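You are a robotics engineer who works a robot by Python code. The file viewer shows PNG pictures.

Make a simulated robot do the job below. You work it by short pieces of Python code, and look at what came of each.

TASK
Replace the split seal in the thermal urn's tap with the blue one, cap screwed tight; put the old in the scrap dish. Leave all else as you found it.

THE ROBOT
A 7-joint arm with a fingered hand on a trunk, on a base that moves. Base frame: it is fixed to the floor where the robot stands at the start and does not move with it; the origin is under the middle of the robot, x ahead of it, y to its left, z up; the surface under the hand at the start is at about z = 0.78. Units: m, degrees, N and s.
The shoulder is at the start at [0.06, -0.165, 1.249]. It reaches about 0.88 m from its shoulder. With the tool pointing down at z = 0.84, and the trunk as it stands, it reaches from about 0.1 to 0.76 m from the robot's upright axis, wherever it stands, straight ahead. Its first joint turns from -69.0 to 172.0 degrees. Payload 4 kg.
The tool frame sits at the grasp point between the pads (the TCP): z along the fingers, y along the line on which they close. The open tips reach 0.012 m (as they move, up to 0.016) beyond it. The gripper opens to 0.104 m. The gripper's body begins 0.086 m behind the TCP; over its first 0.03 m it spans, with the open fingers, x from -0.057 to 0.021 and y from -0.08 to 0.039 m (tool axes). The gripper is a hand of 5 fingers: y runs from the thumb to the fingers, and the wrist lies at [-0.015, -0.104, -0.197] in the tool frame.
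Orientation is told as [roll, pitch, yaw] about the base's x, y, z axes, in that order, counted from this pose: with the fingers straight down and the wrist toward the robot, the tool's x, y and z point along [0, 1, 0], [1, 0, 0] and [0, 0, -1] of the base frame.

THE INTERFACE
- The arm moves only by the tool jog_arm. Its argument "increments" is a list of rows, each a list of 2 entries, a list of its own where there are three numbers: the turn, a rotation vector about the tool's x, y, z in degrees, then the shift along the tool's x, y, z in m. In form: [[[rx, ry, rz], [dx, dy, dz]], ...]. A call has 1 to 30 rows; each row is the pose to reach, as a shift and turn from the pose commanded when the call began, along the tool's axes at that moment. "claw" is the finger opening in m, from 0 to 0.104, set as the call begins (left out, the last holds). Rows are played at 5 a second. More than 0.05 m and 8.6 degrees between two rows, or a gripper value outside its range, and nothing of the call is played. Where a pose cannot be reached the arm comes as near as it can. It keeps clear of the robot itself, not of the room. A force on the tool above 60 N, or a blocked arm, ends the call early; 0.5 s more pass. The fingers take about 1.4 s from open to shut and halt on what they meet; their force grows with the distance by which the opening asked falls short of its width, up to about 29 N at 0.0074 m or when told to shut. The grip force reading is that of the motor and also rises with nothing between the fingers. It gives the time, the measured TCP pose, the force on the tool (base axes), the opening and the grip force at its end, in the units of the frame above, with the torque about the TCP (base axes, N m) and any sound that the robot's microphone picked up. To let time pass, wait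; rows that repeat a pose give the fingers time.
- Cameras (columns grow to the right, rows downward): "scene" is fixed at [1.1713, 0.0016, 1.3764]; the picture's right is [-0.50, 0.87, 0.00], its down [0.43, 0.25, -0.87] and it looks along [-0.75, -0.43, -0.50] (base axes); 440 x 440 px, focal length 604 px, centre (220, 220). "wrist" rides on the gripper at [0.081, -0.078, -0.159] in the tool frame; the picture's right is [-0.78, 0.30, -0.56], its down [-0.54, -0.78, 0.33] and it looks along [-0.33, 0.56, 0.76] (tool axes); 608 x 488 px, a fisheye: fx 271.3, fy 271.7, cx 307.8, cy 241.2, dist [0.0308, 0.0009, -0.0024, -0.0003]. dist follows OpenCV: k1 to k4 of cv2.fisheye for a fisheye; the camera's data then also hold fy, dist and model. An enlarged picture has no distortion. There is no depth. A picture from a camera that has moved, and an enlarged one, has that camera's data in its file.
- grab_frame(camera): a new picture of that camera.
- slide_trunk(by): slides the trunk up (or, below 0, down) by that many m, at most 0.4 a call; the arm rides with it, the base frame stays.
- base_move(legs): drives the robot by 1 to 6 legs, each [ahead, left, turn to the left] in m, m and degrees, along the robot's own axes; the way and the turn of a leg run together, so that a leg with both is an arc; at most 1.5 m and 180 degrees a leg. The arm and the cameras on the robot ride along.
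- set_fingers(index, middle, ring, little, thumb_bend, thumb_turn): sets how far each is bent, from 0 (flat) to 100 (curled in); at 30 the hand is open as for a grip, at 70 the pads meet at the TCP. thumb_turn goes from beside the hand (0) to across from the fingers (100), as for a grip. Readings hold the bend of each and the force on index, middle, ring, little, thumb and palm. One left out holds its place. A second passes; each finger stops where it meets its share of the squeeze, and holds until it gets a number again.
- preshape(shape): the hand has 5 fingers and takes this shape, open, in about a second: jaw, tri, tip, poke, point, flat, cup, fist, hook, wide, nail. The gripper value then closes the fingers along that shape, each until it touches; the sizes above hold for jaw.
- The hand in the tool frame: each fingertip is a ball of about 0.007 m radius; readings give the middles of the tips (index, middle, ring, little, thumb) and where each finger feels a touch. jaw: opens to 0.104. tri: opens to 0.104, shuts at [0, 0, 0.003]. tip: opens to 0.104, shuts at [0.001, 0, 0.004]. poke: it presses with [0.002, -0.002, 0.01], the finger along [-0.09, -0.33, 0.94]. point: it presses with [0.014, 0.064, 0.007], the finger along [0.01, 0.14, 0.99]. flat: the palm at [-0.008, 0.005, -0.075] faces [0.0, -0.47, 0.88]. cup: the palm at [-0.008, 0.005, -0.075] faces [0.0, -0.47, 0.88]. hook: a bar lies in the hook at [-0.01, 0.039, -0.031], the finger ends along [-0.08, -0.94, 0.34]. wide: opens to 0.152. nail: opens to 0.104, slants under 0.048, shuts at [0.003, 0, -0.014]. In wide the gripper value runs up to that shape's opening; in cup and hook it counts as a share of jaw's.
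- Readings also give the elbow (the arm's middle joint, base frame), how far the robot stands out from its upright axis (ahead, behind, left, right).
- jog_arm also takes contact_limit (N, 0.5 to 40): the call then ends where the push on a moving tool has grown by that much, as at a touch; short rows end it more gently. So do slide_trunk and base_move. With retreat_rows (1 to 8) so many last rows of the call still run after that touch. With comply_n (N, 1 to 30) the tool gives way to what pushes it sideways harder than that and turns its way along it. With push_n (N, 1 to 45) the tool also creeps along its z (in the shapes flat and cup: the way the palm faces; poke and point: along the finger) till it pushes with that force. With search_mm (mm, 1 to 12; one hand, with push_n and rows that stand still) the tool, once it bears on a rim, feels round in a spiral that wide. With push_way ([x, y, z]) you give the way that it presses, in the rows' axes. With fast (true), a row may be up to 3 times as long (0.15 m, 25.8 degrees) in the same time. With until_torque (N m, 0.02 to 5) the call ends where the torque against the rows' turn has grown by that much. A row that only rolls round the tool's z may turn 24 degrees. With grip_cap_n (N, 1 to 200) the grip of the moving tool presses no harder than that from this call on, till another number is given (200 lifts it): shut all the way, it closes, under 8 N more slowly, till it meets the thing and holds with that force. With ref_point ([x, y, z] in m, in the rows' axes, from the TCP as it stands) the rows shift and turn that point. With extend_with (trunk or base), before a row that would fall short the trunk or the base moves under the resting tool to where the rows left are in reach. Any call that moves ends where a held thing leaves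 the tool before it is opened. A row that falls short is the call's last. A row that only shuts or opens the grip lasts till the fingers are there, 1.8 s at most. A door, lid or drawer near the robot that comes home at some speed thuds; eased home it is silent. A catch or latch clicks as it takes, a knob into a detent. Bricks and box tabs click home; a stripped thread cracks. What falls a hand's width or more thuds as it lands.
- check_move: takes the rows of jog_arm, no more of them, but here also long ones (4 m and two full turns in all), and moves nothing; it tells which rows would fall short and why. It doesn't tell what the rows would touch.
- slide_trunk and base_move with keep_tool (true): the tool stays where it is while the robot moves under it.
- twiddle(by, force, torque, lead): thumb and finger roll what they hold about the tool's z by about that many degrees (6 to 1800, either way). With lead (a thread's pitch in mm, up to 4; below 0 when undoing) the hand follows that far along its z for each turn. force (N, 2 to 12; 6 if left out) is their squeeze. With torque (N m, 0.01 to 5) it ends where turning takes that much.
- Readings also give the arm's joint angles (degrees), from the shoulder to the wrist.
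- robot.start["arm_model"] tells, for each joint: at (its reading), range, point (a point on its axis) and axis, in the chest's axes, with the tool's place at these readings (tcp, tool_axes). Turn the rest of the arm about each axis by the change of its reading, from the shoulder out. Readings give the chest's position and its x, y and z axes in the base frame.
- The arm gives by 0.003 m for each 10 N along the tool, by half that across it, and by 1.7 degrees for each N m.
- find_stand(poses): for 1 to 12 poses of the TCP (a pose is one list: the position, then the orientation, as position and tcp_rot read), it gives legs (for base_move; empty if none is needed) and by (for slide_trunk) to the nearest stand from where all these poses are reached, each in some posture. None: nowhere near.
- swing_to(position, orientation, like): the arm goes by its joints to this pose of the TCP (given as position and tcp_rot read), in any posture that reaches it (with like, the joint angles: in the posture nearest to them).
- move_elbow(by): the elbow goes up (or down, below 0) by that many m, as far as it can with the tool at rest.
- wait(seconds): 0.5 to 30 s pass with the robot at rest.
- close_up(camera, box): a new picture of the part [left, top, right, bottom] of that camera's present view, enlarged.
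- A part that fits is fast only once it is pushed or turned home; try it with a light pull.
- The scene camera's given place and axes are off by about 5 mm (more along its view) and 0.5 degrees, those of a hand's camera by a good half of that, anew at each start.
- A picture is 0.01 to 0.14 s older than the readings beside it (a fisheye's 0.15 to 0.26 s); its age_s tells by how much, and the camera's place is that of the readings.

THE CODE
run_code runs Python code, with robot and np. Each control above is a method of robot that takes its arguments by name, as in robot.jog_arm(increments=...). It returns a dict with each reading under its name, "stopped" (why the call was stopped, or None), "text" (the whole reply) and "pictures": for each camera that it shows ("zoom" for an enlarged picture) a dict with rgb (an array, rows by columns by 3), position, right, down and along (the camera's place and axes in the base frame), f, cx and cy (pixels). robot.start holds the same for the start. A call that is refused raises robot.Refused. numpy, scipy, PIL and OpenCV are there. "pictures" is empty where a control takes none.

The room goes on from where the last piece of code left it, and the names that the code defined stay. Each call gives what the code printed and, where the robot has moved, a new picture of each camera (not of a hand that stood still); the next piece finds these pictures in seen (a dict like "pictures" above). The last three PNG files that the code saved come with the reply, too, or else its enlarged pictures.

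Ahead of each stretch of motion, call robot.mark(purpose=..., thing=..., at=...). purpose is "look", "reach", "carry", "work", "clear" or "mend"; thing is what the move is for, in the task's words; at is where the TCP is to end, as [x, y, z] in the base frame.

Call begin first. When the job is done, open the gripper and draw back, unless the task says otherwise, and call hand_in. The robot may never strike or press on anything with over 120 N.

Request:
begin()

```text
The code runs in /workdir/runs/start0.
t: 0.0
position: [0.3118, -0.4186, 1.0551]
tcp_rot: [0.1, 0.0, -0.1]
ft_force: [0.4, 0.2, 0.4]
torque: [0.02, 0.0, 0.04]
opening: 0.1035
finger_force: 0.0
shape: jaw
bend: [30.0, 30.0, 30.0, 30.0, 30.0, 97.0]
finger forces: [0.1, 0.0, 0.0, 0.1, 0.0, 0.0]
fingertips: [[0.0061, 0.058, 0.0028], [-0.0113, 0.0587, 0.0042], [-0.0284, 0.0592, -0.0001], [-0.0427, 0.0572, -0.0198], [-0.001, -0.0586, 0.002]]
joint angles: [5.2, 146.9, -57.0, 132.5, 70.8, 11.4, 47.2]
elbow: [0.0469, -0.3646, 1.5241]
trunk travel left (down, up): [-0.744, 0.166]
robot x, y, heading: [0.0007, 0.0054, 0.1]
stands out: [0.388, 0.24, 0.24, 0.488]
chest position: [0.0011, -0.0052, 1.2487]
chest axes: [[1.0, 0.0, -0.0007], [0.0, 1.0, 0.0035], [0.0007, -0.0035, 1.0]]
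at 0 s; pictures: scene, wrist
```

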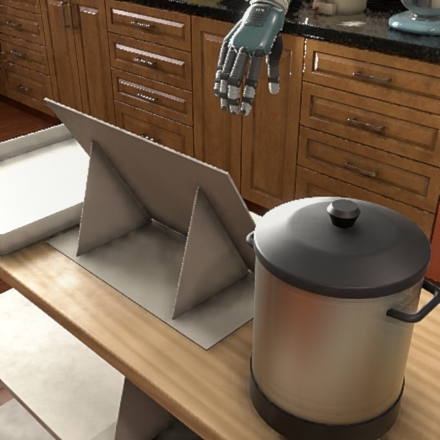

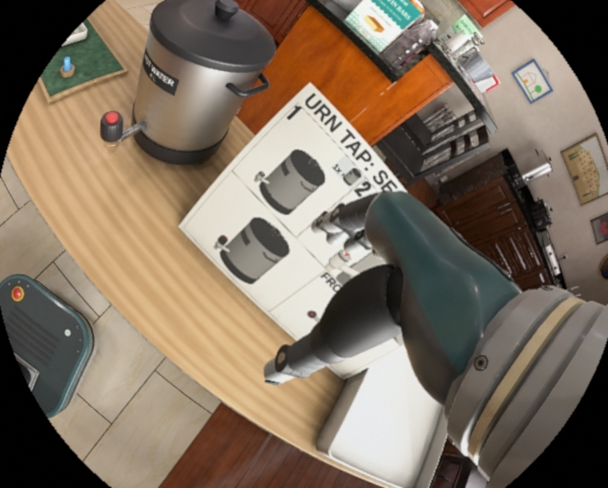

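```python
import json
print({k:(v if k not in ('pictures','text') else None) for k,v in robot.start.items()})
for k,p in robot.start['pictures'].items():
    print(k,{a:b for a,b in p.items() if a!='rgb'})
from PIL import Image
def zoom(cam,box,name):
    r=robot.close_up(camera=cam,box=box)
    p=r['pictures']['zoom']
    Image.fromarray(p['rgb']).save(name)
    print(name,p['rgb'].shape,{a:b for a,b in p.items() if a!='rgb'})
    return p
z1=zoom('wrist',[170,70,430,380],'a.png')
z2=zoom('wrist',[20,0,190,170],'b.png')
z3=zoom('wrist',[85,95,155,165],'c.png')
```

```text
{'stopped': None, 'text': None, 't': 0.0, 'position': [0.3118, -0.4186, 1.0551], 'tcp_rot': [0.1, 0.0, -0.1], 'ft_force': [0.4, 0.2, 0.4], 'torque': [0.02, 0.0, 0.04], 'opening': 0.1035, 'finger_force': 0.0, 'shape': 'jaw', 'bend': [30.0, 30.0, 30.0, 30.0, 30.0, 97.0], 'finger forces': [0.1, 0.0, 0.0, 0.1, 0.0, 0.0], 'fingertips': [[0.0061, 0.058, 0.0028], [-0.0113, 0.0587, 0.0042], [-0.0284, 0.0592, -0.0001], [-0.0427, 0.0572, -0.0198], [-0.001, -0.0586, 0.002]], 'joint angles': [5.2, 146.9, -57.0, 132.5, 70.8, 11.4, 47.2], 'elbow': [0.0469, -0.3646, 1.5241], 'trunk travel left (down, up)': [-0.744, 0.166], 'robot x, y, heading': [0.0007, 0.0054, 0.1], 'stands out': [0.388, 0.24, 0.24, 0.488], 'chest position': [0.0011, -0.0052, 1.2487], 'chest axes': [[1.0, 0.0, -0.0007], [0.0, 1.0, 0.0035], [0.0007, -0.0035, 1.0]], 'pictures': None, 'arm_model': {'at': [5.21, 146.85, -56.97, 132.55, 70.75, 11.43, 47.23], 'range': [[-66.0, 170.0], [-23.0, 147.0], [-147.0, 147.0], [2.0, 144.0], [-164.0, 164.0], [-115.0, 115.0], [-172.0, 172.0]], 'point': [[0.0592, -0.0907, 0.0003], [0.0592, -0.1607, 0.0005], [0.0514, -0.2162, 0.0857], [0.0449, -0.3597, 0.2765], [0.101, -0.3926, 0.195], [0.206, -0.4253, 0.0073], [0.2391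, -0.4256, -0.0367]], 'axis': [[0.0, -1.0, 0.0035], [-0.9958, -0.0003, -0.0914], [-0.0765, -0.5439, 0.8357], [0.8076, 0.4577, 0.3718], [0.4825, -0.1504, -0.8629], [0.5863, -0.6764, 0.4457], [0.6019, -0.0044, -0.7985]], 'slides': [False, False, False, False, False, False, False], 'tcp': [0.3105, -0.4114, -0.1901], 'tool_axes': [[-0.0001, 1.0, -0.0057], [1.0, 0.0001, 0.0001], [0.0001, -0.0057, -1.0]]}}
scene {'position': array([1.1713, 0.0016, 1.3764]), 'right': array([-0.4952,  0.8688,  0.    ]), 'down': array([ 0.4309,  0.2456, -0.8683]), 'along': array([-0.7544, -0.43  , -0.496 ]), 'f': 604.4, 'cx': 220.0, 'cy': 220.0, 'age_s': 0.082}
wrist {'position': array([ 0.2334, -0.3378,  1.2161]), 'right': array([ 0.2971, -0.7763,  0.556 ]), 'down': array([-0.7768, -0.5351, -0.332 ]), 'along': array([ 0.5552, -0.3332, -0.762 ]), 'f': 271.3, 'cx': 307.8, 'cy': 241.2, 'fy': 271.7, 'dist': array([ 0.0308,  0.0009, -0.0024, -0.0003]), 'model': 'fisheye', 'age_s': 0.204}
a.png (608, 608, 3) {'position': array([ 0.2334, -0.3378,  1.2161]), 'right': array([ 0.2971, -0.7763,  0.556 ]), 'down': array([-0.7768, -0.5351, -0.332 ]), 'along': array([ 0.5552, -0.3332, -0.762 ]), 'f': 433.9, 'cx': 322.2, 'cy': 343.5, 'age_s': 0.204}
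b.png (608, 608, 3) {'position': array([ 0.2334, -0.3378,  1.2161]), 'right': array([ 0.2971, -0.7763,  0.556 ]), 'down': array([-0.7768, -0.5351, -0.332 ]), 'along': array([ 0.5552, -0.3332, -0.762 ]), 'f': 326.9, 'cx': 700.9, 'cy': 700.9, 'age_s': 0.204}
c.png (608, 608, 3) {'position': array([ 0.2334, -0.3378,  1.2161]), 'right': array([ 0.2971, -0.7763,  0.556 ]), 'down': array([-0.7768, -0.5351, -0.332 ]), 'along': array([ 0.5552, -0.3332, -0.762 ]), 'f': 1118.6, 'cx': 1325.4, 'cy': 916.7, 'age_s': 0.204}
at 0 s; pictures: a.png, b.png, c.png
```

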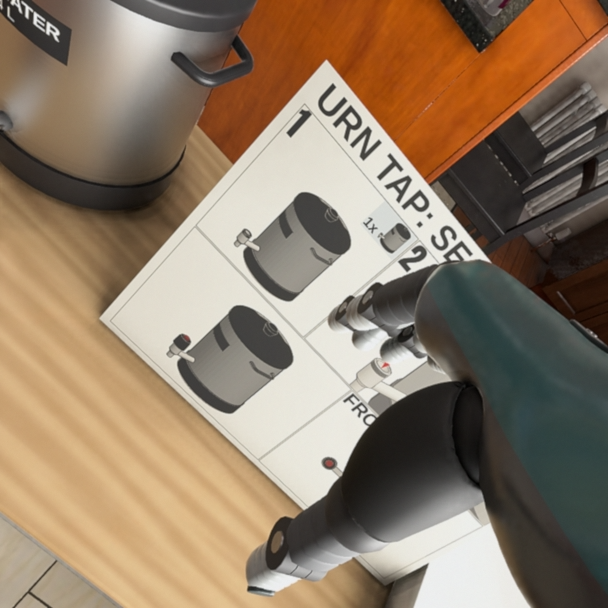

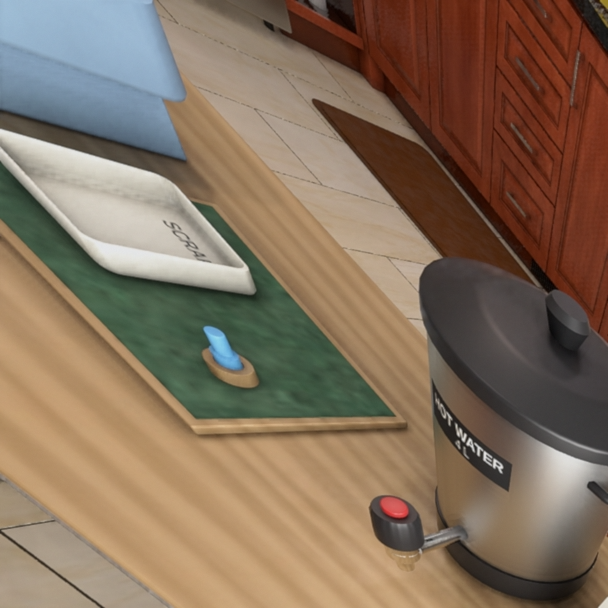

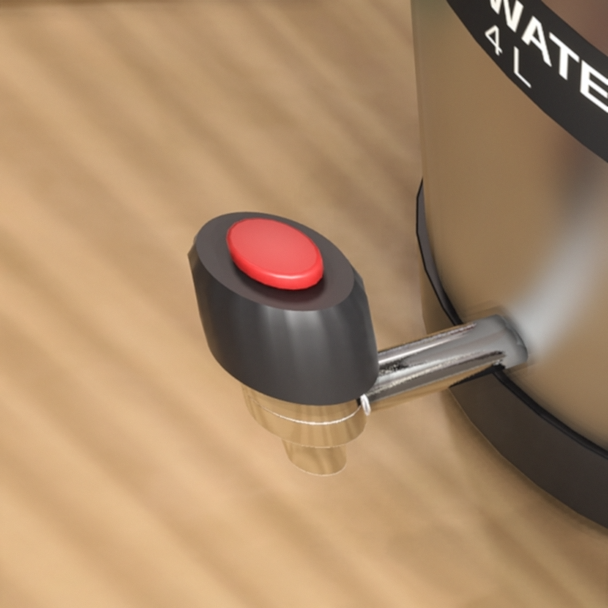

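```python
import cv2
from scipy.spatial.transform import Rotation as Rot
np.set_printoptions(precision=4,suppress=True)
def ray(p,u,v):
    if p.get('model')=='fisheye':
        K=np.array([[p['f'],0,p['cx']],[0,p['fy'],p['cy']],[0,0,1]])
        x=(u-p['cx'])/p['f']; y=(v-p['cy'])/p['fy']
        td=np.hypot(x,y); th=td; k=p['dist']
        for _ in range(20):
            f=th*(1+k[0]*th**2+k[1]*th**4+k[2]*th**6+k[3]*th**8)-td
            th-=f/(1+3*k[0]*th**2+5*k[1]*th**4+7*k[2]*th**6+9*k[3]*th**8)
        s=np.sin(th)/max(td,1e-9)
        d=x*s*p['right']+y*s*p['down']+np.cos(th)*p['along']
    else:
        d=(u-p['cx'])/p['f']*p['right']+(v-p['cy'])/p['f']*p['down']+p['along']
    return np.array(p['position']),d/np.linalg.norm(d)
def atz(p,u,v,z):
    o,d=ray(p,u,v); return o+d*(z-o[2])/d[2]
def proj(p,X):
    X=np.asarray(X,float)-p['position']
    x=X@p['right'];y=X@p['down'];z=X@p['along']
    if p.get('model')=='fisheye':
        r=np.hypot(x,y); th=np.arctan2(r,z);k=p['dist']
        td=th*(1+k[0]*th**2+k[1]*th**4+k[2]*th**6+k[3]*th**8)
        s=td/np.maximum(r,1e-9)
        return np.stack([p['cx']+p['f']*x*s,p['cy']+p['fy']*y*s],-1)
    return np.stack([p['cx']+p['f']*x/z,p['cy']+p['f']*y/z],-1)
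def tri(obs):
    A=np.zeros((3,3));b=np.zeros(3);rs=[]
    for p,u,v in obs:
        o,d=ray(p,u,v);M=np.eye(3)-np.outer(d,d);A+=M;b+=M@o;rs.append((o,M))
    X=np.linalg.solve(A,b)
    return X,[round(float(np.linalg.norm(M@(X-o))),4) for o,M in rs]
def upright(p,target,fov,name=None,N=608,up=(0,0,1)):
    a=np.asarray(target,float)-p['position'];a/=np.linalg.norm(a)
    r=np.cross(a,up);r/=np.linalg.norm(r);d=np.cross(a,r)
    f=N/2/np.tan(np.radians(fov/2))
    uu,vv=np.meshgrid(np.arange(N),np.arange(N))
    X=p['position']+((uu-N/2)/f)[...,None]*r+((vv-N/2)/f)[...,None]*d+a
    m=proj(p,X).astype(np.float32)
    im=cv2.remap(p['rgb'],m[...,0],m[...,1],cv2.INTER_CUBIC)
    if name: Image.fromarray(im).save(name)
    return dict(rgb=im,position=p['position'],right=r,down=d,along=a,f=f,cx=N/2,cy=N/2)
S0=robot.start['pictures']['scene'];W0=robot.start['pictures']['wrist']
print('knob',tri([(S0,343,207),(W0,226,6)]))
print('card top left',tri([(S0,226,173),(W0,310,83)]))
print('card bottom left',atz(W0,179,227,0.78))
for z in (0.86,0.88,0.9,0.92): print('button',z,atz(z3,275,250,z))
print('seal base',atz(z2,231,372,0.79), 'seal top',atz(z2,213,331,0.82))
print('mat',atz(z2,197,435,0.78),atz(z2,406,429,0.78),atz(z2,215,205,0.785))
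print('dish',atz(z2,252,293,0.79),atz(z2,115,275,0.79))
print('table edge',atz(W0,221,402,0.78),atz(W0,100,282,0.78),atz(W0,20,180,0.78))
a=zoom('wrist',[200,130,340,300],'a.png')
upright(a,[0.55,-0.35,0.87],40,'a.png')
b=zoom('wrist',[300,140,400,300],'b.png')
upright(b,[0.6,-0.47,0.89],40,'b.png')
c=zoom('scene',[220,180,440,440],'c.png')
```

```text
knob (array([ 0.5927, -0.1725,  1.0565]), [0.0011, 0.0011])
card top left (array([ 0.5638, -0.3357,  1.048 ]), [0.0003, 0.0003])
card bottom left [ 0.4233 -0.2983  0.78  ]
button 0.86 [ 0.4757 -0.1035  0.86  ]
button 0.88 [ 0.4621 -0.1167  0.88  ]
button 0.9 [ 0.4485 -0.1298  0.9   ]
button 0.92 [ 0.4349 -0.143   0.92  ]
seal base [0.5493 0.1209 0.79  ] seal top [0.5561 0.1282 0.82  ]
mat [0.4691 0.082  0.78  ] [0.6456 0.0209 0.78  ] [0.7468 0.3109 0.785 ]
dish [0.6615 0.1992 0.79  ] [0.5659 0.2263 0.79  ]
table edge [ 0.2007 -0.4881  0.78  ] [ 0.2755 -0.2403  0.78  ] [ 0.3235 -0.0121  0.78  ]
a.png (608, 608, 3) {'position': array([ 0.2334, -0.3378,  1.2161]), 'right': array([ 0.2971, -0.7763,  0.556 ]), 'down': array([-0.7768, -0.5351, -0.332 ]), 'along': array([ 0.5552, -0.3332, -0.762 ]), 'f': 886.4, 'cx': 443.8, 'cy': 403.0, 'age_s': 0.204}
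b.png (608, 608, 3) {'position': array([ 0.2334, -0.3378,  1.2161]), 'right': array([ 0.2971, -0.7763,  0.556 ]), 'down': array([-0.7768, -0.5351, -0.332 ]), 'along': array([ 0.5552, -0.3332, -0.762 ]), 'f': 962.3, 'cx': 141.0, 'cy': 388.5, 'age_s': 0.204}
c.png (440, 440, 3) {'position': array([1.1713, 0.0016, 1.3764]), 'right': array([-0.4952,  0.8688,  0.    ]), 'down': array([ 0.4309,  0.2456, -0.8683]), 'along': array([-0.7544, -0.43  , -0.496 ]), 'f': 1022.9, 'cx': 67.7, 'cy': 67.7, 'age_s': 0.082}
at 0 s; pictures: a.png, b.png, c.png
```

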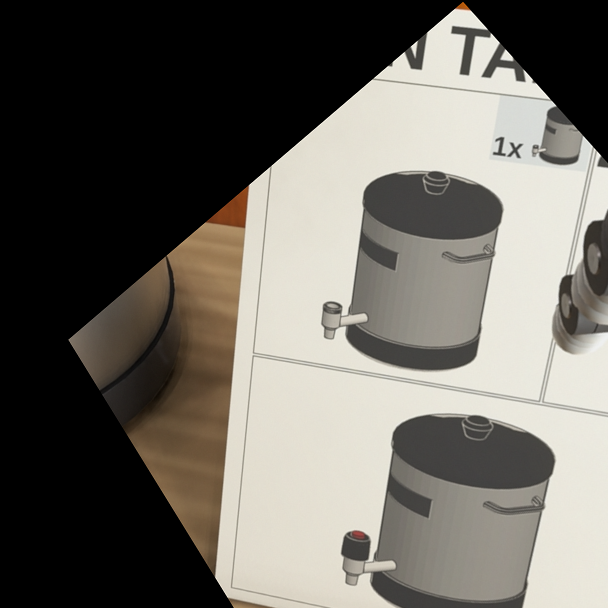

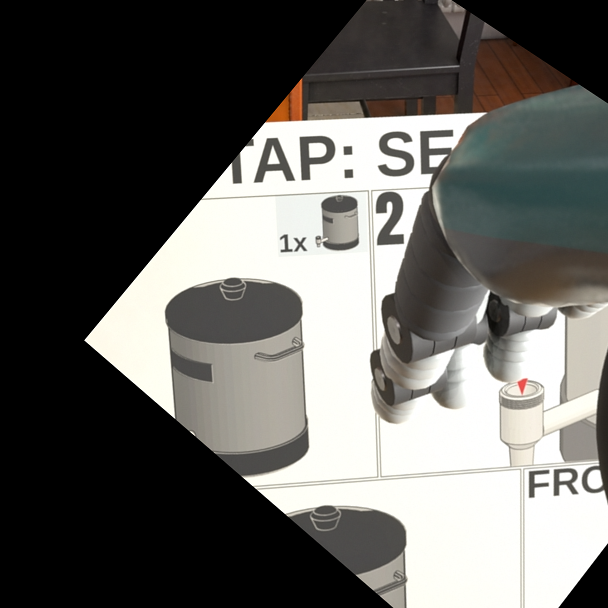

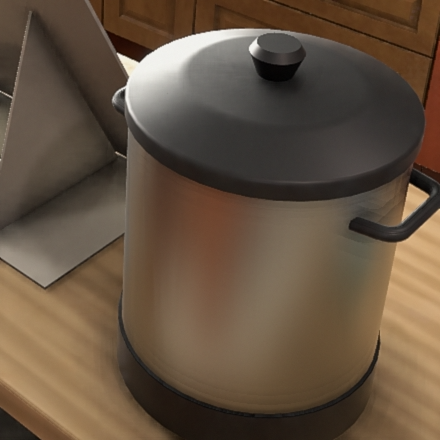

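```python
C=np.array([0.5927,-0.1725])
def linedist(p,u,v,c=C):
    o,d=ray(p,u,v); dd=d[:2]/np.linalg.norm(d[:2]); w=c-o[:2]
    t=(w@dd)/np.linalg.norm(d[:2])
    return round(float(dd[0]*w[1]-dd[1]*w[0]),4),round(float(o[2]+t*d[2]),4)
print('scene sil',linedist(c,124,230),linedist(c,393,280),'lid',linedist(c,126,100),linedist(c,425,125))
print('wrist sil',linedist(z2,432,400),linedist(z2,436,480),linedist(z3,420,130),linedist(z1,198,130),'lid',linedist(z2,419,285))
def cyl(p,u,v,r,c=C):
    o,d=ray(p,u,v);w=o[:2]-c;a=d[:2]@d[:2];b=2*w@d[:2];cc=w@w-r*r
    t=(-b-np.sqrt(b*b-4*a*cc))/2/a;return o+t*d
for r in (0.088,0.092,0.096):
    J=cyl(z3,512,340,r);u=(J[:2]-C)/r
    o,d=ray(z3,275,250);n=np.array([-u[1],u[0]]);t=((C-o[:2])@n)/(d[:2]@n);B=o+t*d
    print(r,'junction',J,np.degrees(np.arctan2(-u[1],-u[0])),'button',B,np.linalg.norm(B[:2]-C))
R0=np.array([[0,1,0],[1,0,0],[0,0,-1.]]).T
def Rof(rpy): return Rot.from_euler('xyz',rpy,degrees=True).as_matrix()@R0
for yaw in (0,-45,-70,-90,-100):
    poses=[[0.45,-0.125,0.88,0,0,yaw],[0.45,-0.125,0.96,0,0,yaw]]
    try:
        r=robot.find_stand(poses=poses);print(yaw,r['text'])
    except Exception as e: print(yaw,e)
b=zoom('wrist',[45,40,95,90],'b.png')
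```

```text
scene sil (-0.094, 0.8985) (0.101, 0.8904) lid (-0.0957, 1.011) (0.1011, 1.02)
wrist sil (-0.0901, 0.9453) (-0.0914, 0.8595) (-0.0906, 0.8711) (0.0995, 0.8811) lid (-0.093, 1.0242)
0.088 junction [ 0.5077 -0.1497  0.847 ] -15.006447816232292 button [ 0.4452 -0.133   0.9048] 0.15265723844442422
0.092 junction [ 0.5028 -0.1531  0.8537] -12.175965189395514 button [ 0.4387 -0.1393  0.9144] 0.15751550429075373
0.096 junction [ 0.4981 -0.1563  0.86  ] -9.70576539856941 button [ 0.4327 -0.1451  0.9233] 0.1623487127370023
0 legs: []
by: 0.0
-45 legs: []
by: 0.0
-70 legs: []
by: 0.0
-90 legs: []
by: 0.0
-100 legs: []
by: 0.0
b.png (608, 608, 3) {'position': array([ 0.2334, -0.3378,  1.2161]), 'right': array([ 0.2971, -0.7763,  0.556 ]), 'down': array([-0.7768, -0.5351, -0.332 ]), 'along': array([ 0.5552, -0.3332, -0.762 ]), 'f': 448.2, 'cx': 961.0, 'cy': 961.0, 'age_s': 0.204}
at 0 s; pictures: scene, wrist, b.png
```

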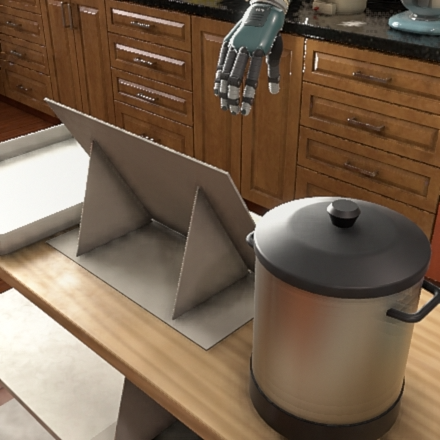

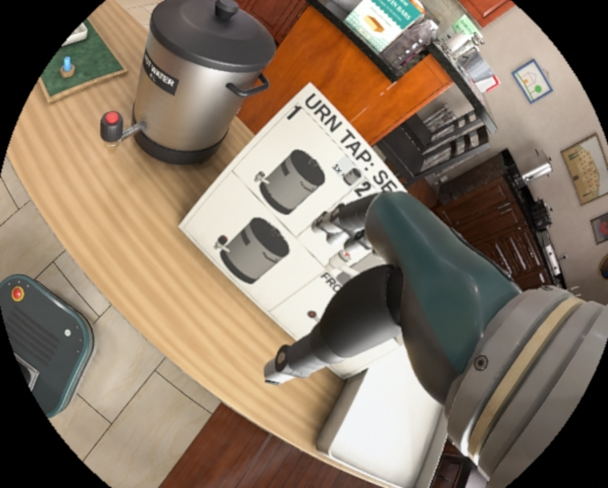

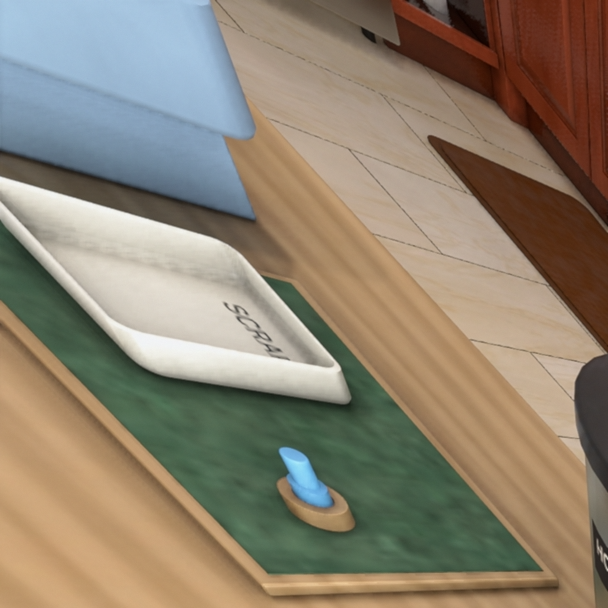

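```python
CAMP=np.array([0.081,-0.078,-0.159])
Rs=Rof(robot.start['tcp_rot']);Ps=np.array(robot.start['position'])
camT={k:Rs.T@W0[k] for k in ('right','down','along')};camP=Rs.T@(W0['position']-Ps)
def simcam(P,R):
    q=dict(W0);q['position']=np.array(P)+R@camP
    for k in camT:q[k]=R@camT[k]
    return q
card=np.array([[0.5638,-0.3357,1.048],atz(S0,45,99,1.048),atz(W0,345,378,0.78),[0.4233,-0.2983,0.78]])
print(card)
ims=[]
for P,yaw in [([0.32,-0.30,1.05],-25),([0.33,-0.22,1.03],-40),([0.36,-0.16,1.0],-55),([0.42,-0.125,0.97],-70)]:
    q=simcam(P,Rof([0,0,yaw]));im=W0['rgb'].copy()
    pts=np.concatenate([np.linspace(card[i],card[(i+1)%4],20) for i in range(4)])
    cv2.polylines(im,[proj(q,pts).astype(np.int32)],True,(255,0,0),2)
    cv2.circle(im,tuple(int(x) for x in proj(q,[0.445,-0.133,0.9])),6,(0,0,255),2)
    ims.append(im)
Image.fromarray(np.vstack([np.hstack(ims[:2]),np.hstack(ims[2:])])).save('a.png')
AM=robot.start['arm_model']
def fk(q,chest=None):
    chest=np.array(robot.start['chest position']) if chest is None else chest
    T=np.eye(4);el=None;pts=[]
    for i in range(7):
        pts.append(T[:3,:3]@np.array(AM['point'][i])+T[:3,3]+chest)
        a=np.array(AM['axis'][i]);a=a/np.linalg.norm(a);p=np.array(AM['point'][i])
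        Ri=Rot.from_rotvec(a*np.radians(q[i]-AM['at'][i])).as_matrix();Ti=np.eye(4);Ti[:3,:3]=Ri;Ti[:3,3]=p-Ri@p;T=T@Ti
    return T[:3,:3]@np.array(AM['tcp'])+T[:3,3]+chest,T[:3,:3]@np.array(AM['tool_axes']).T,np.array(pts)
from scipy.optimize import least_squares
lo,hi=np.array(AM['range']).T
def ik(P,R,q0,chest=None,w=1e-4):
    def f(q):
        p,r,_=fk(q,chest);return np.r_[(p-P)*10,Rot.from_matrix(r@R.T).as_rotvec(),w*(q-q0)]
    s=least_squares(f,np.clip(q0,lo+.1,hi-.1),bounds=(lo,hi));return s.x,np.linalg.norm(s.fun[:6])
for yaw in (-30,-50,-70,-90):
    q=np.array(AM['at'])
    for t in np.linspace(0,1,8)[1:]:
        q,e=ik(Ps+(np.array([0.445,-0.133,0.89])-Ps)*t,Rof([0,0,yaw*t]),q)
    print(yaw,q.round(0),round(e,4),fk(q)[2][3])
    for t in np.linspace(0,1,8)[1:]:
        q,e=ik(np.array([0.445,-0.133,0.89])*(1-t)+np.array([0.61,0.25,0.83])*t,Rof([0,0,yaw*(1-t)]),q)
    print('  dish',q.round(0),round(e,4))
```

```text
[[ 0.5638 -0.3357  1.048 ]
 [ 0.4605 -0.7433  1.048 ]
 [ 0.321  -0.7142  0.78  ]
 [ 0.4233 -0.2983  0.78  ]]
-30 [  35.   42.  -61.  126.   14. -104.   91.] 0.0 [ 0.2183 -0.3834  1.0401]
  dish [ 57. -22. -72.  37.  14. -64.  67.] 0.0
-50 [  47.   39.  -72.  121.   23. -115.  115.] 0.0001 [ 0.2654 -0.366   1.0651]
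  dish [ 61. -21. -83.  37.  24. -63.  72.] 0.0
-70 [  66.   36.  -92.  114.   46. -115.  147.] 0.0 [ 0.3235 -0.3488  1.1339]
  dish [  68.  -22. -101.   37.   41.  -59.   78.] 0.0001
-90 [  72.   32.  -97.  107.   62. -115.  166.] 0.0 [ 0.3439 -0.3295  1.1555]
  dish [  71.  -22. -109.   37.   49.  -57.   81.] 0.0001
at 0 s; pictures: a.png
```

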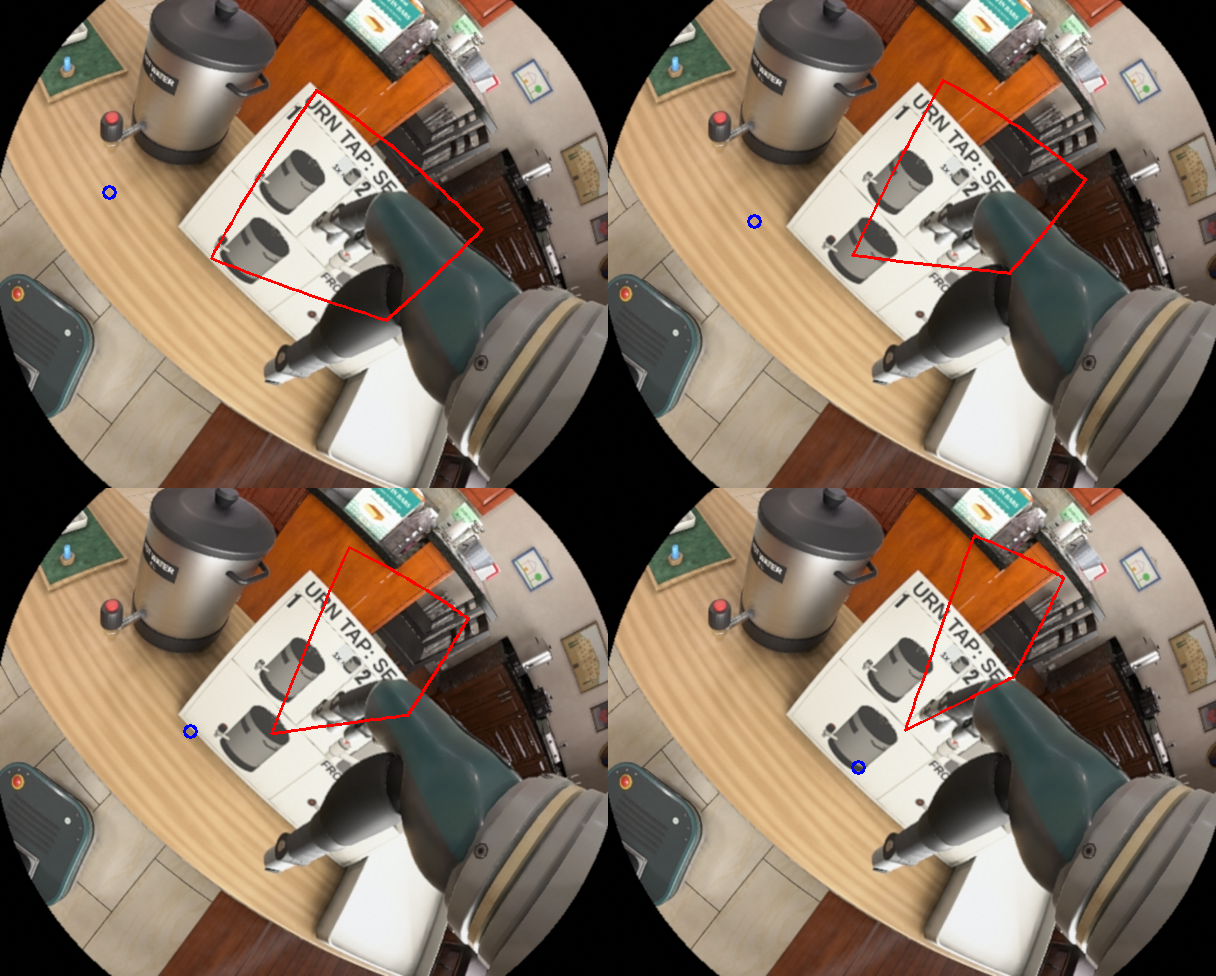

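```python
from scipy.spatial.transform import Slerp
from scipy.interpolate import CubicSpline, PchipInterpolator
ST={'r':robot.start}
def keep(r,show=True):
    ST['r']=r
    if show:
        print({k:r.get(k) for k in ('t','stopped','position','tcp_rot','ft_force','torque','opening','finger_force','finger forces','joint angles','elbow')})
    return r
def pose():
    r=ST['r'];return np.array(r['position']),Rof(r['tcp_rot'])
def rows_to(poses,P0=None,Rr=None):
    if P0 is None:P0,Rr=pose()
    return [[np.degrees(Rot.from_matrix(Rr.T@R).as_rotvec()).tolist(),(Rr.T@(np.array(P)-P0)).tolist()] for P,R in poses]
def path(wps,step=0.035,ang=7.0,ease=True):
    P0,Rr=pose()
    Ps_=[P0]+[np.array(w[0],float) for w in wps];Rs_=[Rr]+[Rof(w[1]) if len(np.shape(w[1]))==1 else w[1] for w in wps]
    L=[0]
    for i in range(1,len(Ps_)):
        a=np.degrees(np.linalg.norm(Rot.from_matrix(Rs_[i-1].T@Rs_[i]).as_rotvec()))
        L.append(L[-1]+max(np.linalg.norm(Ps_[i]-Ps_[i-1])/step,a/ang,1e-3))
    L=np.array(L);sp=PchipInterpolator(L,np.array(Ps_));sl=Slerp(L,Rot.from_matrix(Rs_))
    n=int(np.ceil(L[-1]))+(2 if ease and L[-1]>1.5 else 0)
    while True:
        w=np.ones(n)
        if ease and n>=4:w[0]=0.5;w[-1]=0.35;w[-2]=0.7
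        s=np.minimum(np.cumsum(w)/w.sum()*L[-1],L[-1])
        pp=sp(s);rr=sl(s)
        dp=np.linalg.norm(np.diff(np.vstack([P0,pp]),axis=0),axis=1).max()
        if dp<0.048:break
        n+=1
    return rows_to(list(zip(pp,rr.as_matrix())))
def go(wps,claw=None,step=0.035,ang=7.0,ease=True,**kw):
    rows=path(wps,step,ang,ease)
    if claw is not None:kw['claw']=claw
    return keep(robot.jog_arm(increments=rows,**kw))
print(robot.check_move(increments=path([([0.36,-0.16,1.0],[0,0,-55]),([0.44,-0.13,0.95],[0,0,-70]),([0.44,-0.13,0.89],[0,0,-70])]))['text'])
robot.mark(purpose='reach',thing="tap's cap",at=[0.445,-0.133,0.895])
r=keep(robot.preshape(shape='tip'));print(r['fingertips'],r['bend'])
r=go([([0.36,-0.16,1.0],[0,0,-55])],claw=0.06);print(r['text'])
```

```text
would fall short: row 2, 3, 4, 5, 6, 7, 8, 9, 10, 11, 12, 13, 14, 15 (row 2: joint 4 at its end (1 is at the shoulder); short by 0.006 m and 1.0 degrees; another posture of the arm reaches the last pose; with extend_with the robot looks for a place from which the rows are in reach)
fingertips at the last pose, as now bent (base frame): [[0.464, -0.181, 0.887], [0.449, -0.188, 0.886], [0.433, -0.194, 0.89], [0.418, -0.197, 0.909], [0.418, -0.073, 0.888]]
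{'t': 0.9, 'stopped': None, 'position': [0.3115, -0.4185, 1.0555], 'tcp_rot': [0.1, 0.0, -0.1], 'ft_force': [-0.3, -1.1, 0.0], 'torque': [0.03, 0.03, 0.01], 'opening': 0.1031, 'finger_force': 0.0, 'finger forces': [0.0, 0.0, 0.0, 0.0, 0.1, 0.0], 'joint angles': [5.0, 147.1, -57.0, 132.5, 70.6, 11.7, 47.5], 'elbow': [0.0464, -0.3644, 1.5219]}
[[0.0018, 0.0583, 0.0036], [-0.0086, -0.004, -0.0414], [-0.025, -0.0077, -0.0502], [-0.0356, -0.009, -0.0546], [-0.001, -0.0586, 0.002]] [31.0, 90.0, 92.0, 92.0, 30.0, 97.0]
{'t': 2.6, 'stopped': None, 'position': [0.3222, -0.3607, 1.0418], 'tcp_rot': [0.1, 0.0, -12.6], 'ft_force': [0.9, -0.1, 0.7], 'torque': [-0.04, -0.01, -0.02], 'opening': 0.0592, 'finger_force': 0.2, 'finger forces': [0.2, 0.0, 0.1, 0.1, 0.0, 0.0], 'joint angles': [36.8, 125.1, -57.6, 144.3, 54.9, -36.0, 67.3], 'elbow': [-0.0389, -0.4545, 1.4019]}
t: 2.6
position: [0.3222, -0.3607, 1.0418]
tcp_rot: [0.1, 0.0, -12.6]
ft_force: [0.9, -0.1, 0.7]
torque: [-0.04, -0.01, -0.02]
opening: 0.0592
finger_force: 0.2
shape: tip
bend: [47.0, 93.0, 95.0, 96.0, 47.0, 100.0]
finger forces: [0.2, 0.0, 0.1, 0.1, 0.0, 0.0]
fingertips: [[0.0003, 0.0371, 0.0046], [-0.0093, -0.0043, -0.047], [-0.0253, -0.0072, -0.0552], [-0.0361, -0.0082, -0.0622], [0.0005, -0.0381, 0.003]]
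joint angles: [36.8, 125.1, -57.6, 144.3, 54.9, -36.0, 67.3]
elbow: [-0.0389, -0.4545, 1.4019]
out of reach, approached as far as the arm can: row 3 (row 3: joint 4 at its end (1 is at the shoulder); short by 0.016 m and 3.0 degrees)
joints allow a turn about the tool's z of: [0.0, -20.0]
trunk travel left (down, up): [-0.744, 0.166]
robot x, y, heading: [0.0007, 0.0054, 0.1]
stands out: [0.379, 0.24, 0.24, 0.532]
chest position: [0.0003, -0.0054, 1.2496]
chest axes: [[1.0, 0.0, -0.0003], [0.0, 1.0, 0.0036], [0.0003, -0.0036, 1.0]]
at 3 s; pictures: scene, wrist
```

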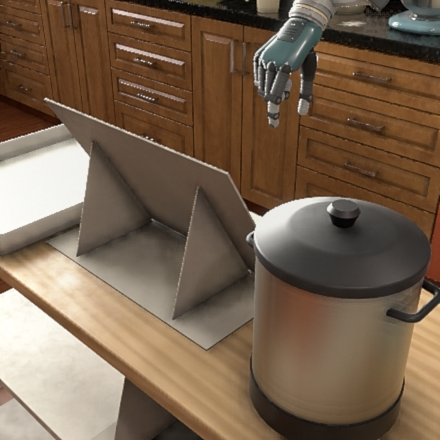

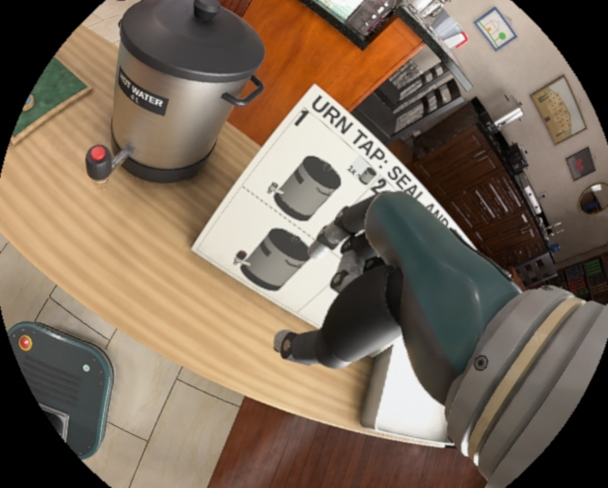

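```python
W1=seen['wrist']
z4=zoom('wrist',[70,130,140,200],'a.png')
def armcfg(P,yaw,bx,by,bh,dz,q0):
    Rb=Rot.from_euler('z',bh,degrees=True).as_matrix()
    Pl=Rb.T@(np.array(P)-[bx,by,dz]);Rl=Rb.T@Rof([0,0,yaw])
    def f(q):
        p,r,_=fk(q);m=(q-(lo+hi)/2)/((hi-lo)/2)
        return np.r_[(p-Pl)*30,3*Rot.from_matrix(r@Rl.T).as_rotvec(),0.02*m**3]
    s=least_squares(f,np.clip(q0,lo+.1,hi-.1),bounds=(lo,hi));q=s.x
    return q.round(0),round(float(np.linalg.norm(s.fun[:6])),3),float(np.minimum(q-lo,hi-q).min().round(0)),(Rb@fk(q)[2][3]+[bx,by,dz]).round(2)
q0=np.array([60,70,-80,120,40,-80,110.])
for st in [(0,0,0,0),(0,0.2,0,0),(0.03,0.24,-15,0),(0.03,0.24,-25,0),(0.03,0.24,-15,0.1)]:
    print(st)
    for P,yaw in [([0.445,-0.133,0.89],-30),([0.445,-0.133,0.89],-70),([0.445,-0.133,0.89],-100),([0.445,-0.133,0.97],-70),([0.55,0.125,0.82],-40),([0.62,0.25,0.83],-10)]:
        print('  ',P,yaw,*armcfg(P,yaw,*st,q0))
```

```text
a.png (608, 608, 3) {'position': array([ 0.2633, -0.2653,  1.2012]), 'right': array([ 0.1185, -0.8225,  0.5563]), 'down': array([-0.8748, -0.3514, -0.3333]), 'along': array([ 0.4697, -0.4472, -0.7611]), 'f': 1124.3, 'cx': 1402.9, 'cy': 728.9, 'age_s': 0.204}
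(0, 0, 0, 0)
   [0.445, -0.133, 0.89] -30 [ 63.  47. -92. 126.  27. -96. 111.] 0.0 18.0 [ 0.28 -0.4   1.14]
   [0.445, -0.133, 0.89] -70 [  84.   33. -113.  114.   59. -103.  157.] 0.0 12.0 [ 0.35 -0.33  1.21]
   [0.445, -0.133, 0.89] -100 [  72.   31.  -96.  103.   68. -115.  172.] 0.097 0.0 [ 0.35 -0.33  1.16]
   [0.445, -0.133, 0.97] -70 [ 102.   31. -119.  120.   74.  -99.  158.] 0.0 14.0 [ 0.36 -0.33  1.3 ]
   [0.55, 0.125, 0.82] -40 [ 61.  -5. -91.  65.  29. -95. 115.] 0.0 18.0 [ 0.35 -0.11  1.08]
   [0.62, 0.25, 0.83] -10 [ 64. -23. -90.  33.  29. -63.  83.] 0.198 0.0 [ 0.33 -0.02  1.11]
(0, 0.2, 0, 0)
   [0.445, -0.133, 0.89] -30 [ 27.  77. -53. 122.  28. -69.  86.] 0.0 22.0 [ 0.11 -0.29  1.17]
   [0.445, -0.133, 0.89] -70 [ 60.  67. -85. 117.  38. -96. 125.] 0.0 19.0 [ 0.19 -0.27  1.18]
   [0.445, -0.133, 0.89] -100 [  77.   59. -102.  107.   59. -103.  152.] 0.0 12.0 [ 0.25 -0.25  1.2 ]
   [0.445, -0.133, 0.97] -70 [  81.   70.  -96.  123.   49. -100.  123.] 0.0 15.0 [ 0.19 -0.28  1.23]
   [0.55, 0.125, 0.82] -40 [ 57.  27. -86.  93.  25. -92. 110.] 0.0 23.0 [ 0.32 -0.1   1.08]
   [0.62, 0.25, 0.83] -10 [ 56.  11. -78.  74.  21. -74.  77.] 0.0 34.0 [ 0.34 -0.01  1.07]
(0.03, 0.24, -15, 0)
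   [0.445, -0.133, 0.89] -30 [ 41.  65. -63. 117.  30. -69.  73.] 0.0 27.0 [ 0.08 -0.26  1.14]
   [0.445, -0.133, 0.89] -70 [ 66.  55. -90. 113.  36. -94. 117.] 0.0 21.0 [ 0.16 -0.24  1.16]
   [0.445, -0.133, 0.89] -100 [  80.   46. -105.  103.   57. -101.  146.] 0.0 14.0 [ 0.22 -0.22  1.2 ]
   [0.445, -0.133, 0.97] -70 [  86.   58. -100.  118.   49.  -96.  118.] 0.0 19.0 [ 0.17 -0.25  1.23]
   [0.55, 0.125, 0.82] -40 [ 55.  17. -86.  91.  20. -91. 101.] 0.0 24.0 [ 0.29 -0.08  1.06]
   [0.62, 0.25, 0.83] -10 [ 56.   2. -82.  74.  20. -72.  72.] 0.0 25.0 [ 0.32 -0.    1.06]
(0.03, 0.24, -25, 0)
   [0.445, -0.133, 0.89] -30 [ 51.  52. -71. 112.  30. -71.  68.] 0.0 32.0 [ 0.07 -0.24  1.11]
   [0.445, -0.133, 0.89] -70 [ 71.  42. -94. 107.  37. -93. 115.] 0.0 22.0 [ 0.15 -0.23  1.16]
   [0.445, -0.133, 0.89] -100 [  83.   32. -108.   96.   59.  -99.  144.] 0.0 16.0 [ 0.21 -0.21  1.21]
   [0.445, -0.133, 0.97] -70 [  89.   43. -103.  112.   51.  -94.  117.] 0.0 21.0 [ 0.16 -0.24  1.24]
   [0.55, 0.125, 0.82] -40 [ 53.   6. -86.  84.  17. -89.  95.] 0.0 26.0 [ 0.26 -0.06  1.05]
   [0.62, 0.25, 0.83] -10 [ 56. -10. -85.  65.  21. -69.  68.] 0.0 13.0 [0.3  0.02 1.07]
(0.03, 0.24, -15, 0.1)
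   [0.445, -0.133, 0.89] -30 [ 21.  55. -50. 106.  17. -61.  69.] 0.0 38.0 [ 0.06 -0.22  1.16]
   [0.445, -0.133, 0.89] -70 [ 37.  47. -66. 101.  18. -90. 108.] 0.0 25.0 [ 0.13 -0.21  1.16]
   [0.445, -0.133, 0.89] -100 [ 56.  42. -88.  91.  40. -99. 141.] 0.0 16.0 [ 0.2 -0.2  1.2]
   [0.445, -0.133, 0.97] -70 [ 61.  54. -86. 111.  33. -93. 116.] 0.0 22.0 [ 0.16 -0.24  1.25]
   [0.55, 0.125, 0.82] -40 [ 32.   9. -64.  76.  -5. -80.  86.] 0.0 32.0 [ 0.21 -0.02  1.07]
   [0.62, 0.25, 0.83] -10 [ 46.  -4. -79.  57.  10. -59.  71.] 0.0 19.0 [0.29 0.04 1.12]
at 3 s; pictures: a.png
```

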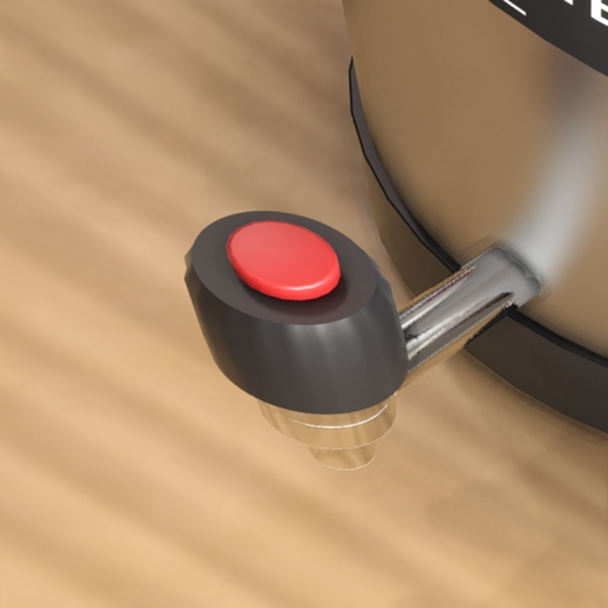

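```python
print(tri([(z3,275,250),(z4,284,257)]))
print('floor seen',atz(W0,8,200,0),atz(W0,3,250,0),atz(W0,20,285,0),atz(W0,90,330,0))
robot.mark(purpose='reach',thing="tap's cap",at=[0.445,-0.133,0.895])
r=keep(robot.base_move(legs=[[0.0,0.2,0]]));print(r['robot x, y, heading'])
print(robot.check_move(increments=path([([0.385,-0.145,0.975],[0,0,-55]),([0.44,-0.13,0.94],[0,0,-65]),([0.44,-0.13,0.89],[0,0,-65])]))['text'])
```

```text
(array([ 0.4407, -0.1373,  0.9114]), [0.0, 0.0])
floor seen [0.3772 0.5464 0.    ] [0.1978 0.4006 0.    ] [0.1344 0.234  0.    ] [ 0.1604 -0.1305  0.    ]
{'t': 4.7, 'stopped': None, 'position': [0.3215, -0.1644, 1.0418], 'tcp_rot': [-0.1, -0.1, -12.9], 'ft_force': [0.1, -0.7, 0.4], 'torque': [0.0, -0.02, -0.03], 'opening': 0.0592, 'finger_force': 0.1, 'finger forces': [0.0, 0.0, 0.1, 0.0, 0.0, 0.1], 'joint angles': [36.8, 125.1, -57.6, 144.4, 54.9, -36.1, 67.3], 'elbow': [-0.0385, -0.2565, 1.4008]}
[-0.0005, 0.1988, -0.5]
would fall short: row 2, 3, 4, 5 (row 2: joint 4 at its end (1 is at the shoulder); short by 0.006 m and 6.0 degrees; another posture of the arm reaches the last pose; with extend_with the robot looks for a place from which the rows are in reach)
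fingertips at the last pose, as now bent (base frame): [[0.455, -0.163, 0.886], [0.43, -0.13, 0.937], [0.414, -0.134, 0.945], [0.403, -0.138, 0.952], [0.424, -0.095, 0.887]]
at 5 s; pictures: scene, wrist
```

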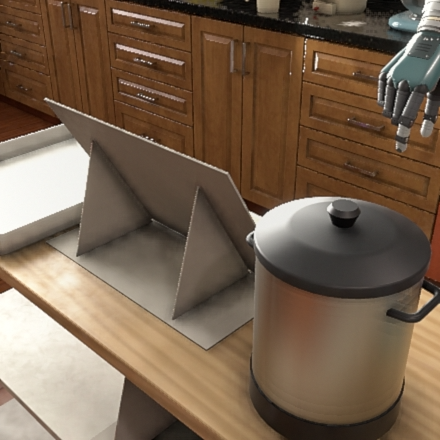

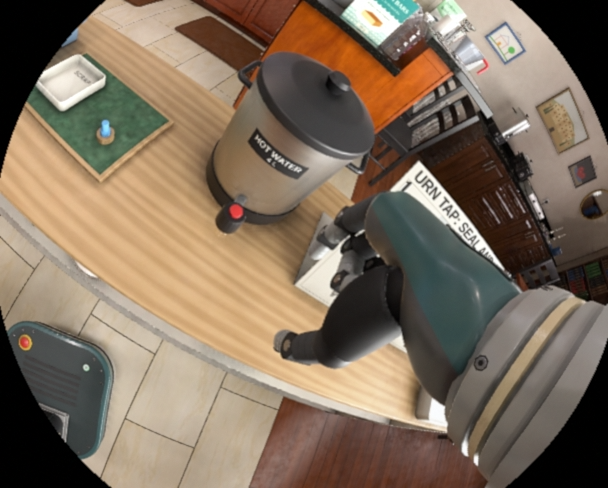

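```python
W2=seen['wrist']
z5=zoom('wrist',[195,180,270,255],'a.png')
z6=zoom('wrist',[75,103,135,163],'b.png')
z7=zoom('wrist',[20,40,190,210],'c.png')
for wp in ([([0.365,-0.155,1.005],[0,0,-25]),([0.405,-0.14,0.97],[0,0,-58])],[([0.37,-0.155,0.995],[0,0,-22]),([0.41,-0.135,0.96],[0,0,-60])]):
    print(robot.check_move(increments=path(wp))['text'])
```

```text
a.png (608, 608, 3) {'position': array([ 0.2624, -0.0689,  1.2021]), 'right': array([ 0.1162, -0.8231,  0.556 ]), 'down': array([-0.8758, -0.349 , -0.3335]), 'along': array([ 0.4685, -0.4481, -0.7614]), 'f': 1987.2, 'cx': 887.1, 'cy': 490.7, 'age_s': 0.194}
b.png (608, 608, 3) {'position': array([ 0.2624, -0.0689,  1.2021]), 'right': array([ 0.1162, -0.8231,  0.556 ]), 'down': array([-0.8758, -0.349 , -0.3335]), 'along': array([ 0.4685, -0.4481, -0.7614]), 'f': 1199.2, 'cx': 1507.9, 'cy': 954.2, 'age_s': 0.194}
c.png (608, 608, 3) {'position': array([ 0.2624, -0.0689,  1.2021]), 'right': array([ 0.1162, -0.8231,  0.556 ]), 'down': array([-0.8758, -0.349 , -0.3335]), 'along': array([ 0.4685, -0.4481, -0.7614]), 'f': 300.7, 'cx': 644.6, 'cy': 644.6, 'age_s': 0.194}
every row is in reach
fingertips at the last pose, as now bent (base frame): [[0.424, -0.171, 0.966], [0.395, -0.142, 1.017], [0.38, -0.148, 1.025], [0.369, -0.153, 1.032], [0.385, -0.108, 0.967]]
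every row is in reach
fingertips at the last pose, as now bent (base frame): [[0.428, -0.167, 0.956], [0.4, -0.136, 1.007], [0.385, -0.142, 1.015], [0.374, -0.147, 1.022], [0.391, -0.102, 0.957]]
at 5 s; pictures: scene, wrist, a.png, b.png, c.png
```

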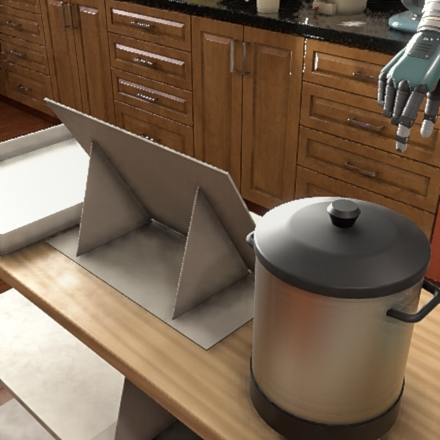

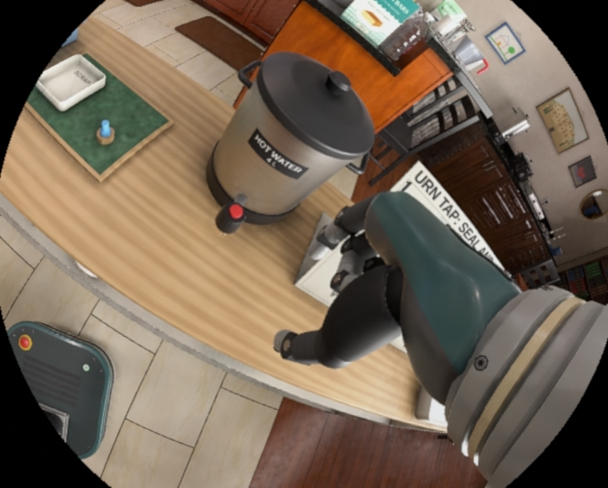

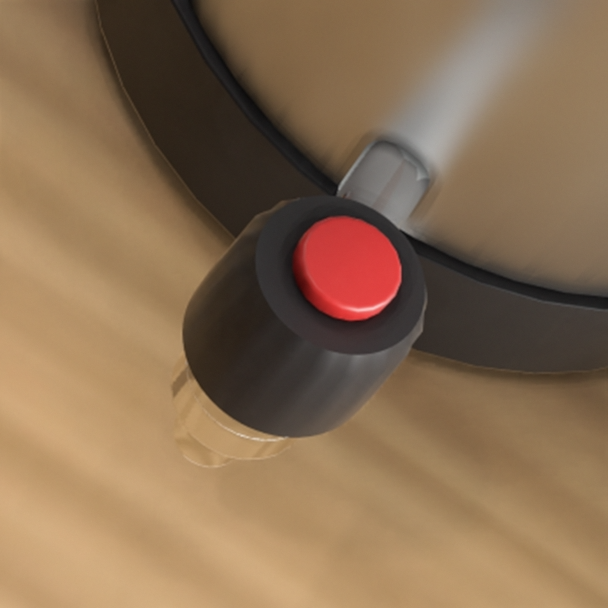

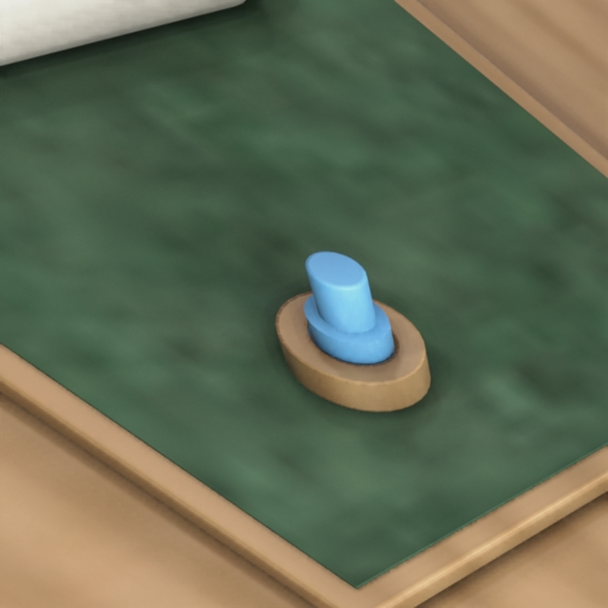

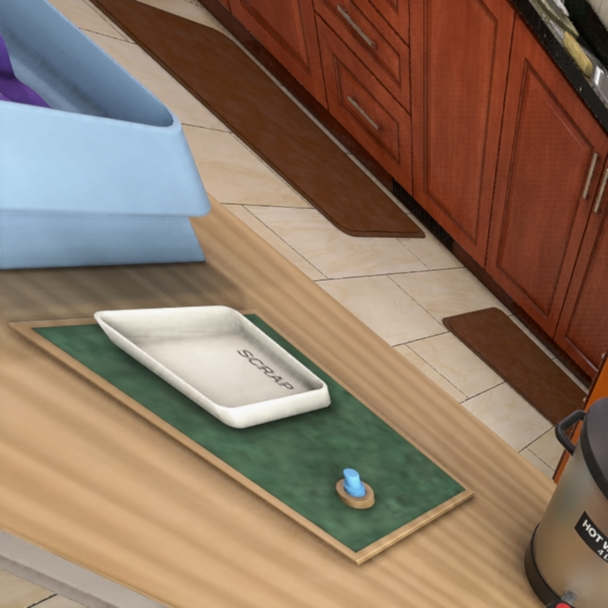

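```python
print('button',tri([(z3,275,250),(z4,284,257),(z5,350,264)]))
print('seal top',tri([(b,293,455),(z6,337,270)]))
r=go([([0.37,-0.155,0.995],[0,0,-22]),([0.41,-0.135,0.96],[0,0,-60])])
W3=r['pictures']['wrist'] if 'wrist' in r['pictures'] else None
print(r['text'])
```

```text
button (array([ 0.4461, -0.1327,  0.9031]), [0.0007, 0.0009, 0.0002])
seal top (array([0.5485, 0.1168, 0.829 ]), [0.0001, 0.0001])
{'t': 7.3, 'stopped': None, 'position': [0.4116, -0.1355, 0.9601], 'tcp_rot': [-0.1, 0.0, -59.8], 'ft_force': [-0.6, 1.0, -0.5], 'torque': [0.0, 0.01, 0.01], 'opening': 0.0592, 'finger_force': 0.1, 'finger forces': [0.1, 0.0, 0.1, 0.0, 0.1, 0.0], 'joint angles': [37.7, 73.8, -51.6, 131.1, 37.1, -102.5, 108.8], 'elbow': [0.1334, -0.2908, 1.1715]}
t: 7.3
position: [0.4116, -0.1355, 0.9601]
tcp_rot: [-0.1, 0.0, -59.8]
ft_force: [-0.6, 1.0, -0.5]
torque: [0.0, 0.01, 0.01]
opening: 0.0592
finger_force: 0.1
shape: tip
bend: [47.0, 93.0, 95.0, 96.0, 47.0, 100.0]
finger forces: [0.1, 0.0, 0.1, 0.0, 0.1, 0.0]
fingertips: [[0.0003, 0.0371, 0.0046], [-0.0093, -0.0043, -0.047], [-0.0253, -0.0072, -0.0552], [-0.0361, -0.0082, -0.0622], [0.0005, -0.0381, 0.003]]
joint angles: [37.7, 73.8, -51.6, 131.1, 37.1, -102.5, 108.8]
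elbow: [0.1334, -0.2908, 1.1715]
joints allow a turn about the tool's z of: [60.0, -80.0]
trunk travel left (down, up): [-0.744, 0.166]
robot x, y, heading: [-0.0005, 0.1991, -0.5]
stands out: [0.452, 0.24, 0.24, 0.565]
chest position: [0.0021, 0.192, 1.2493]
chest axes: [[1.0, -0.0031, -0.0015], [0.0031, 1.0, 0.0035], [0.0015, -0.0035, 1.0]]
at 7 s; pictures: scene, wrist
```

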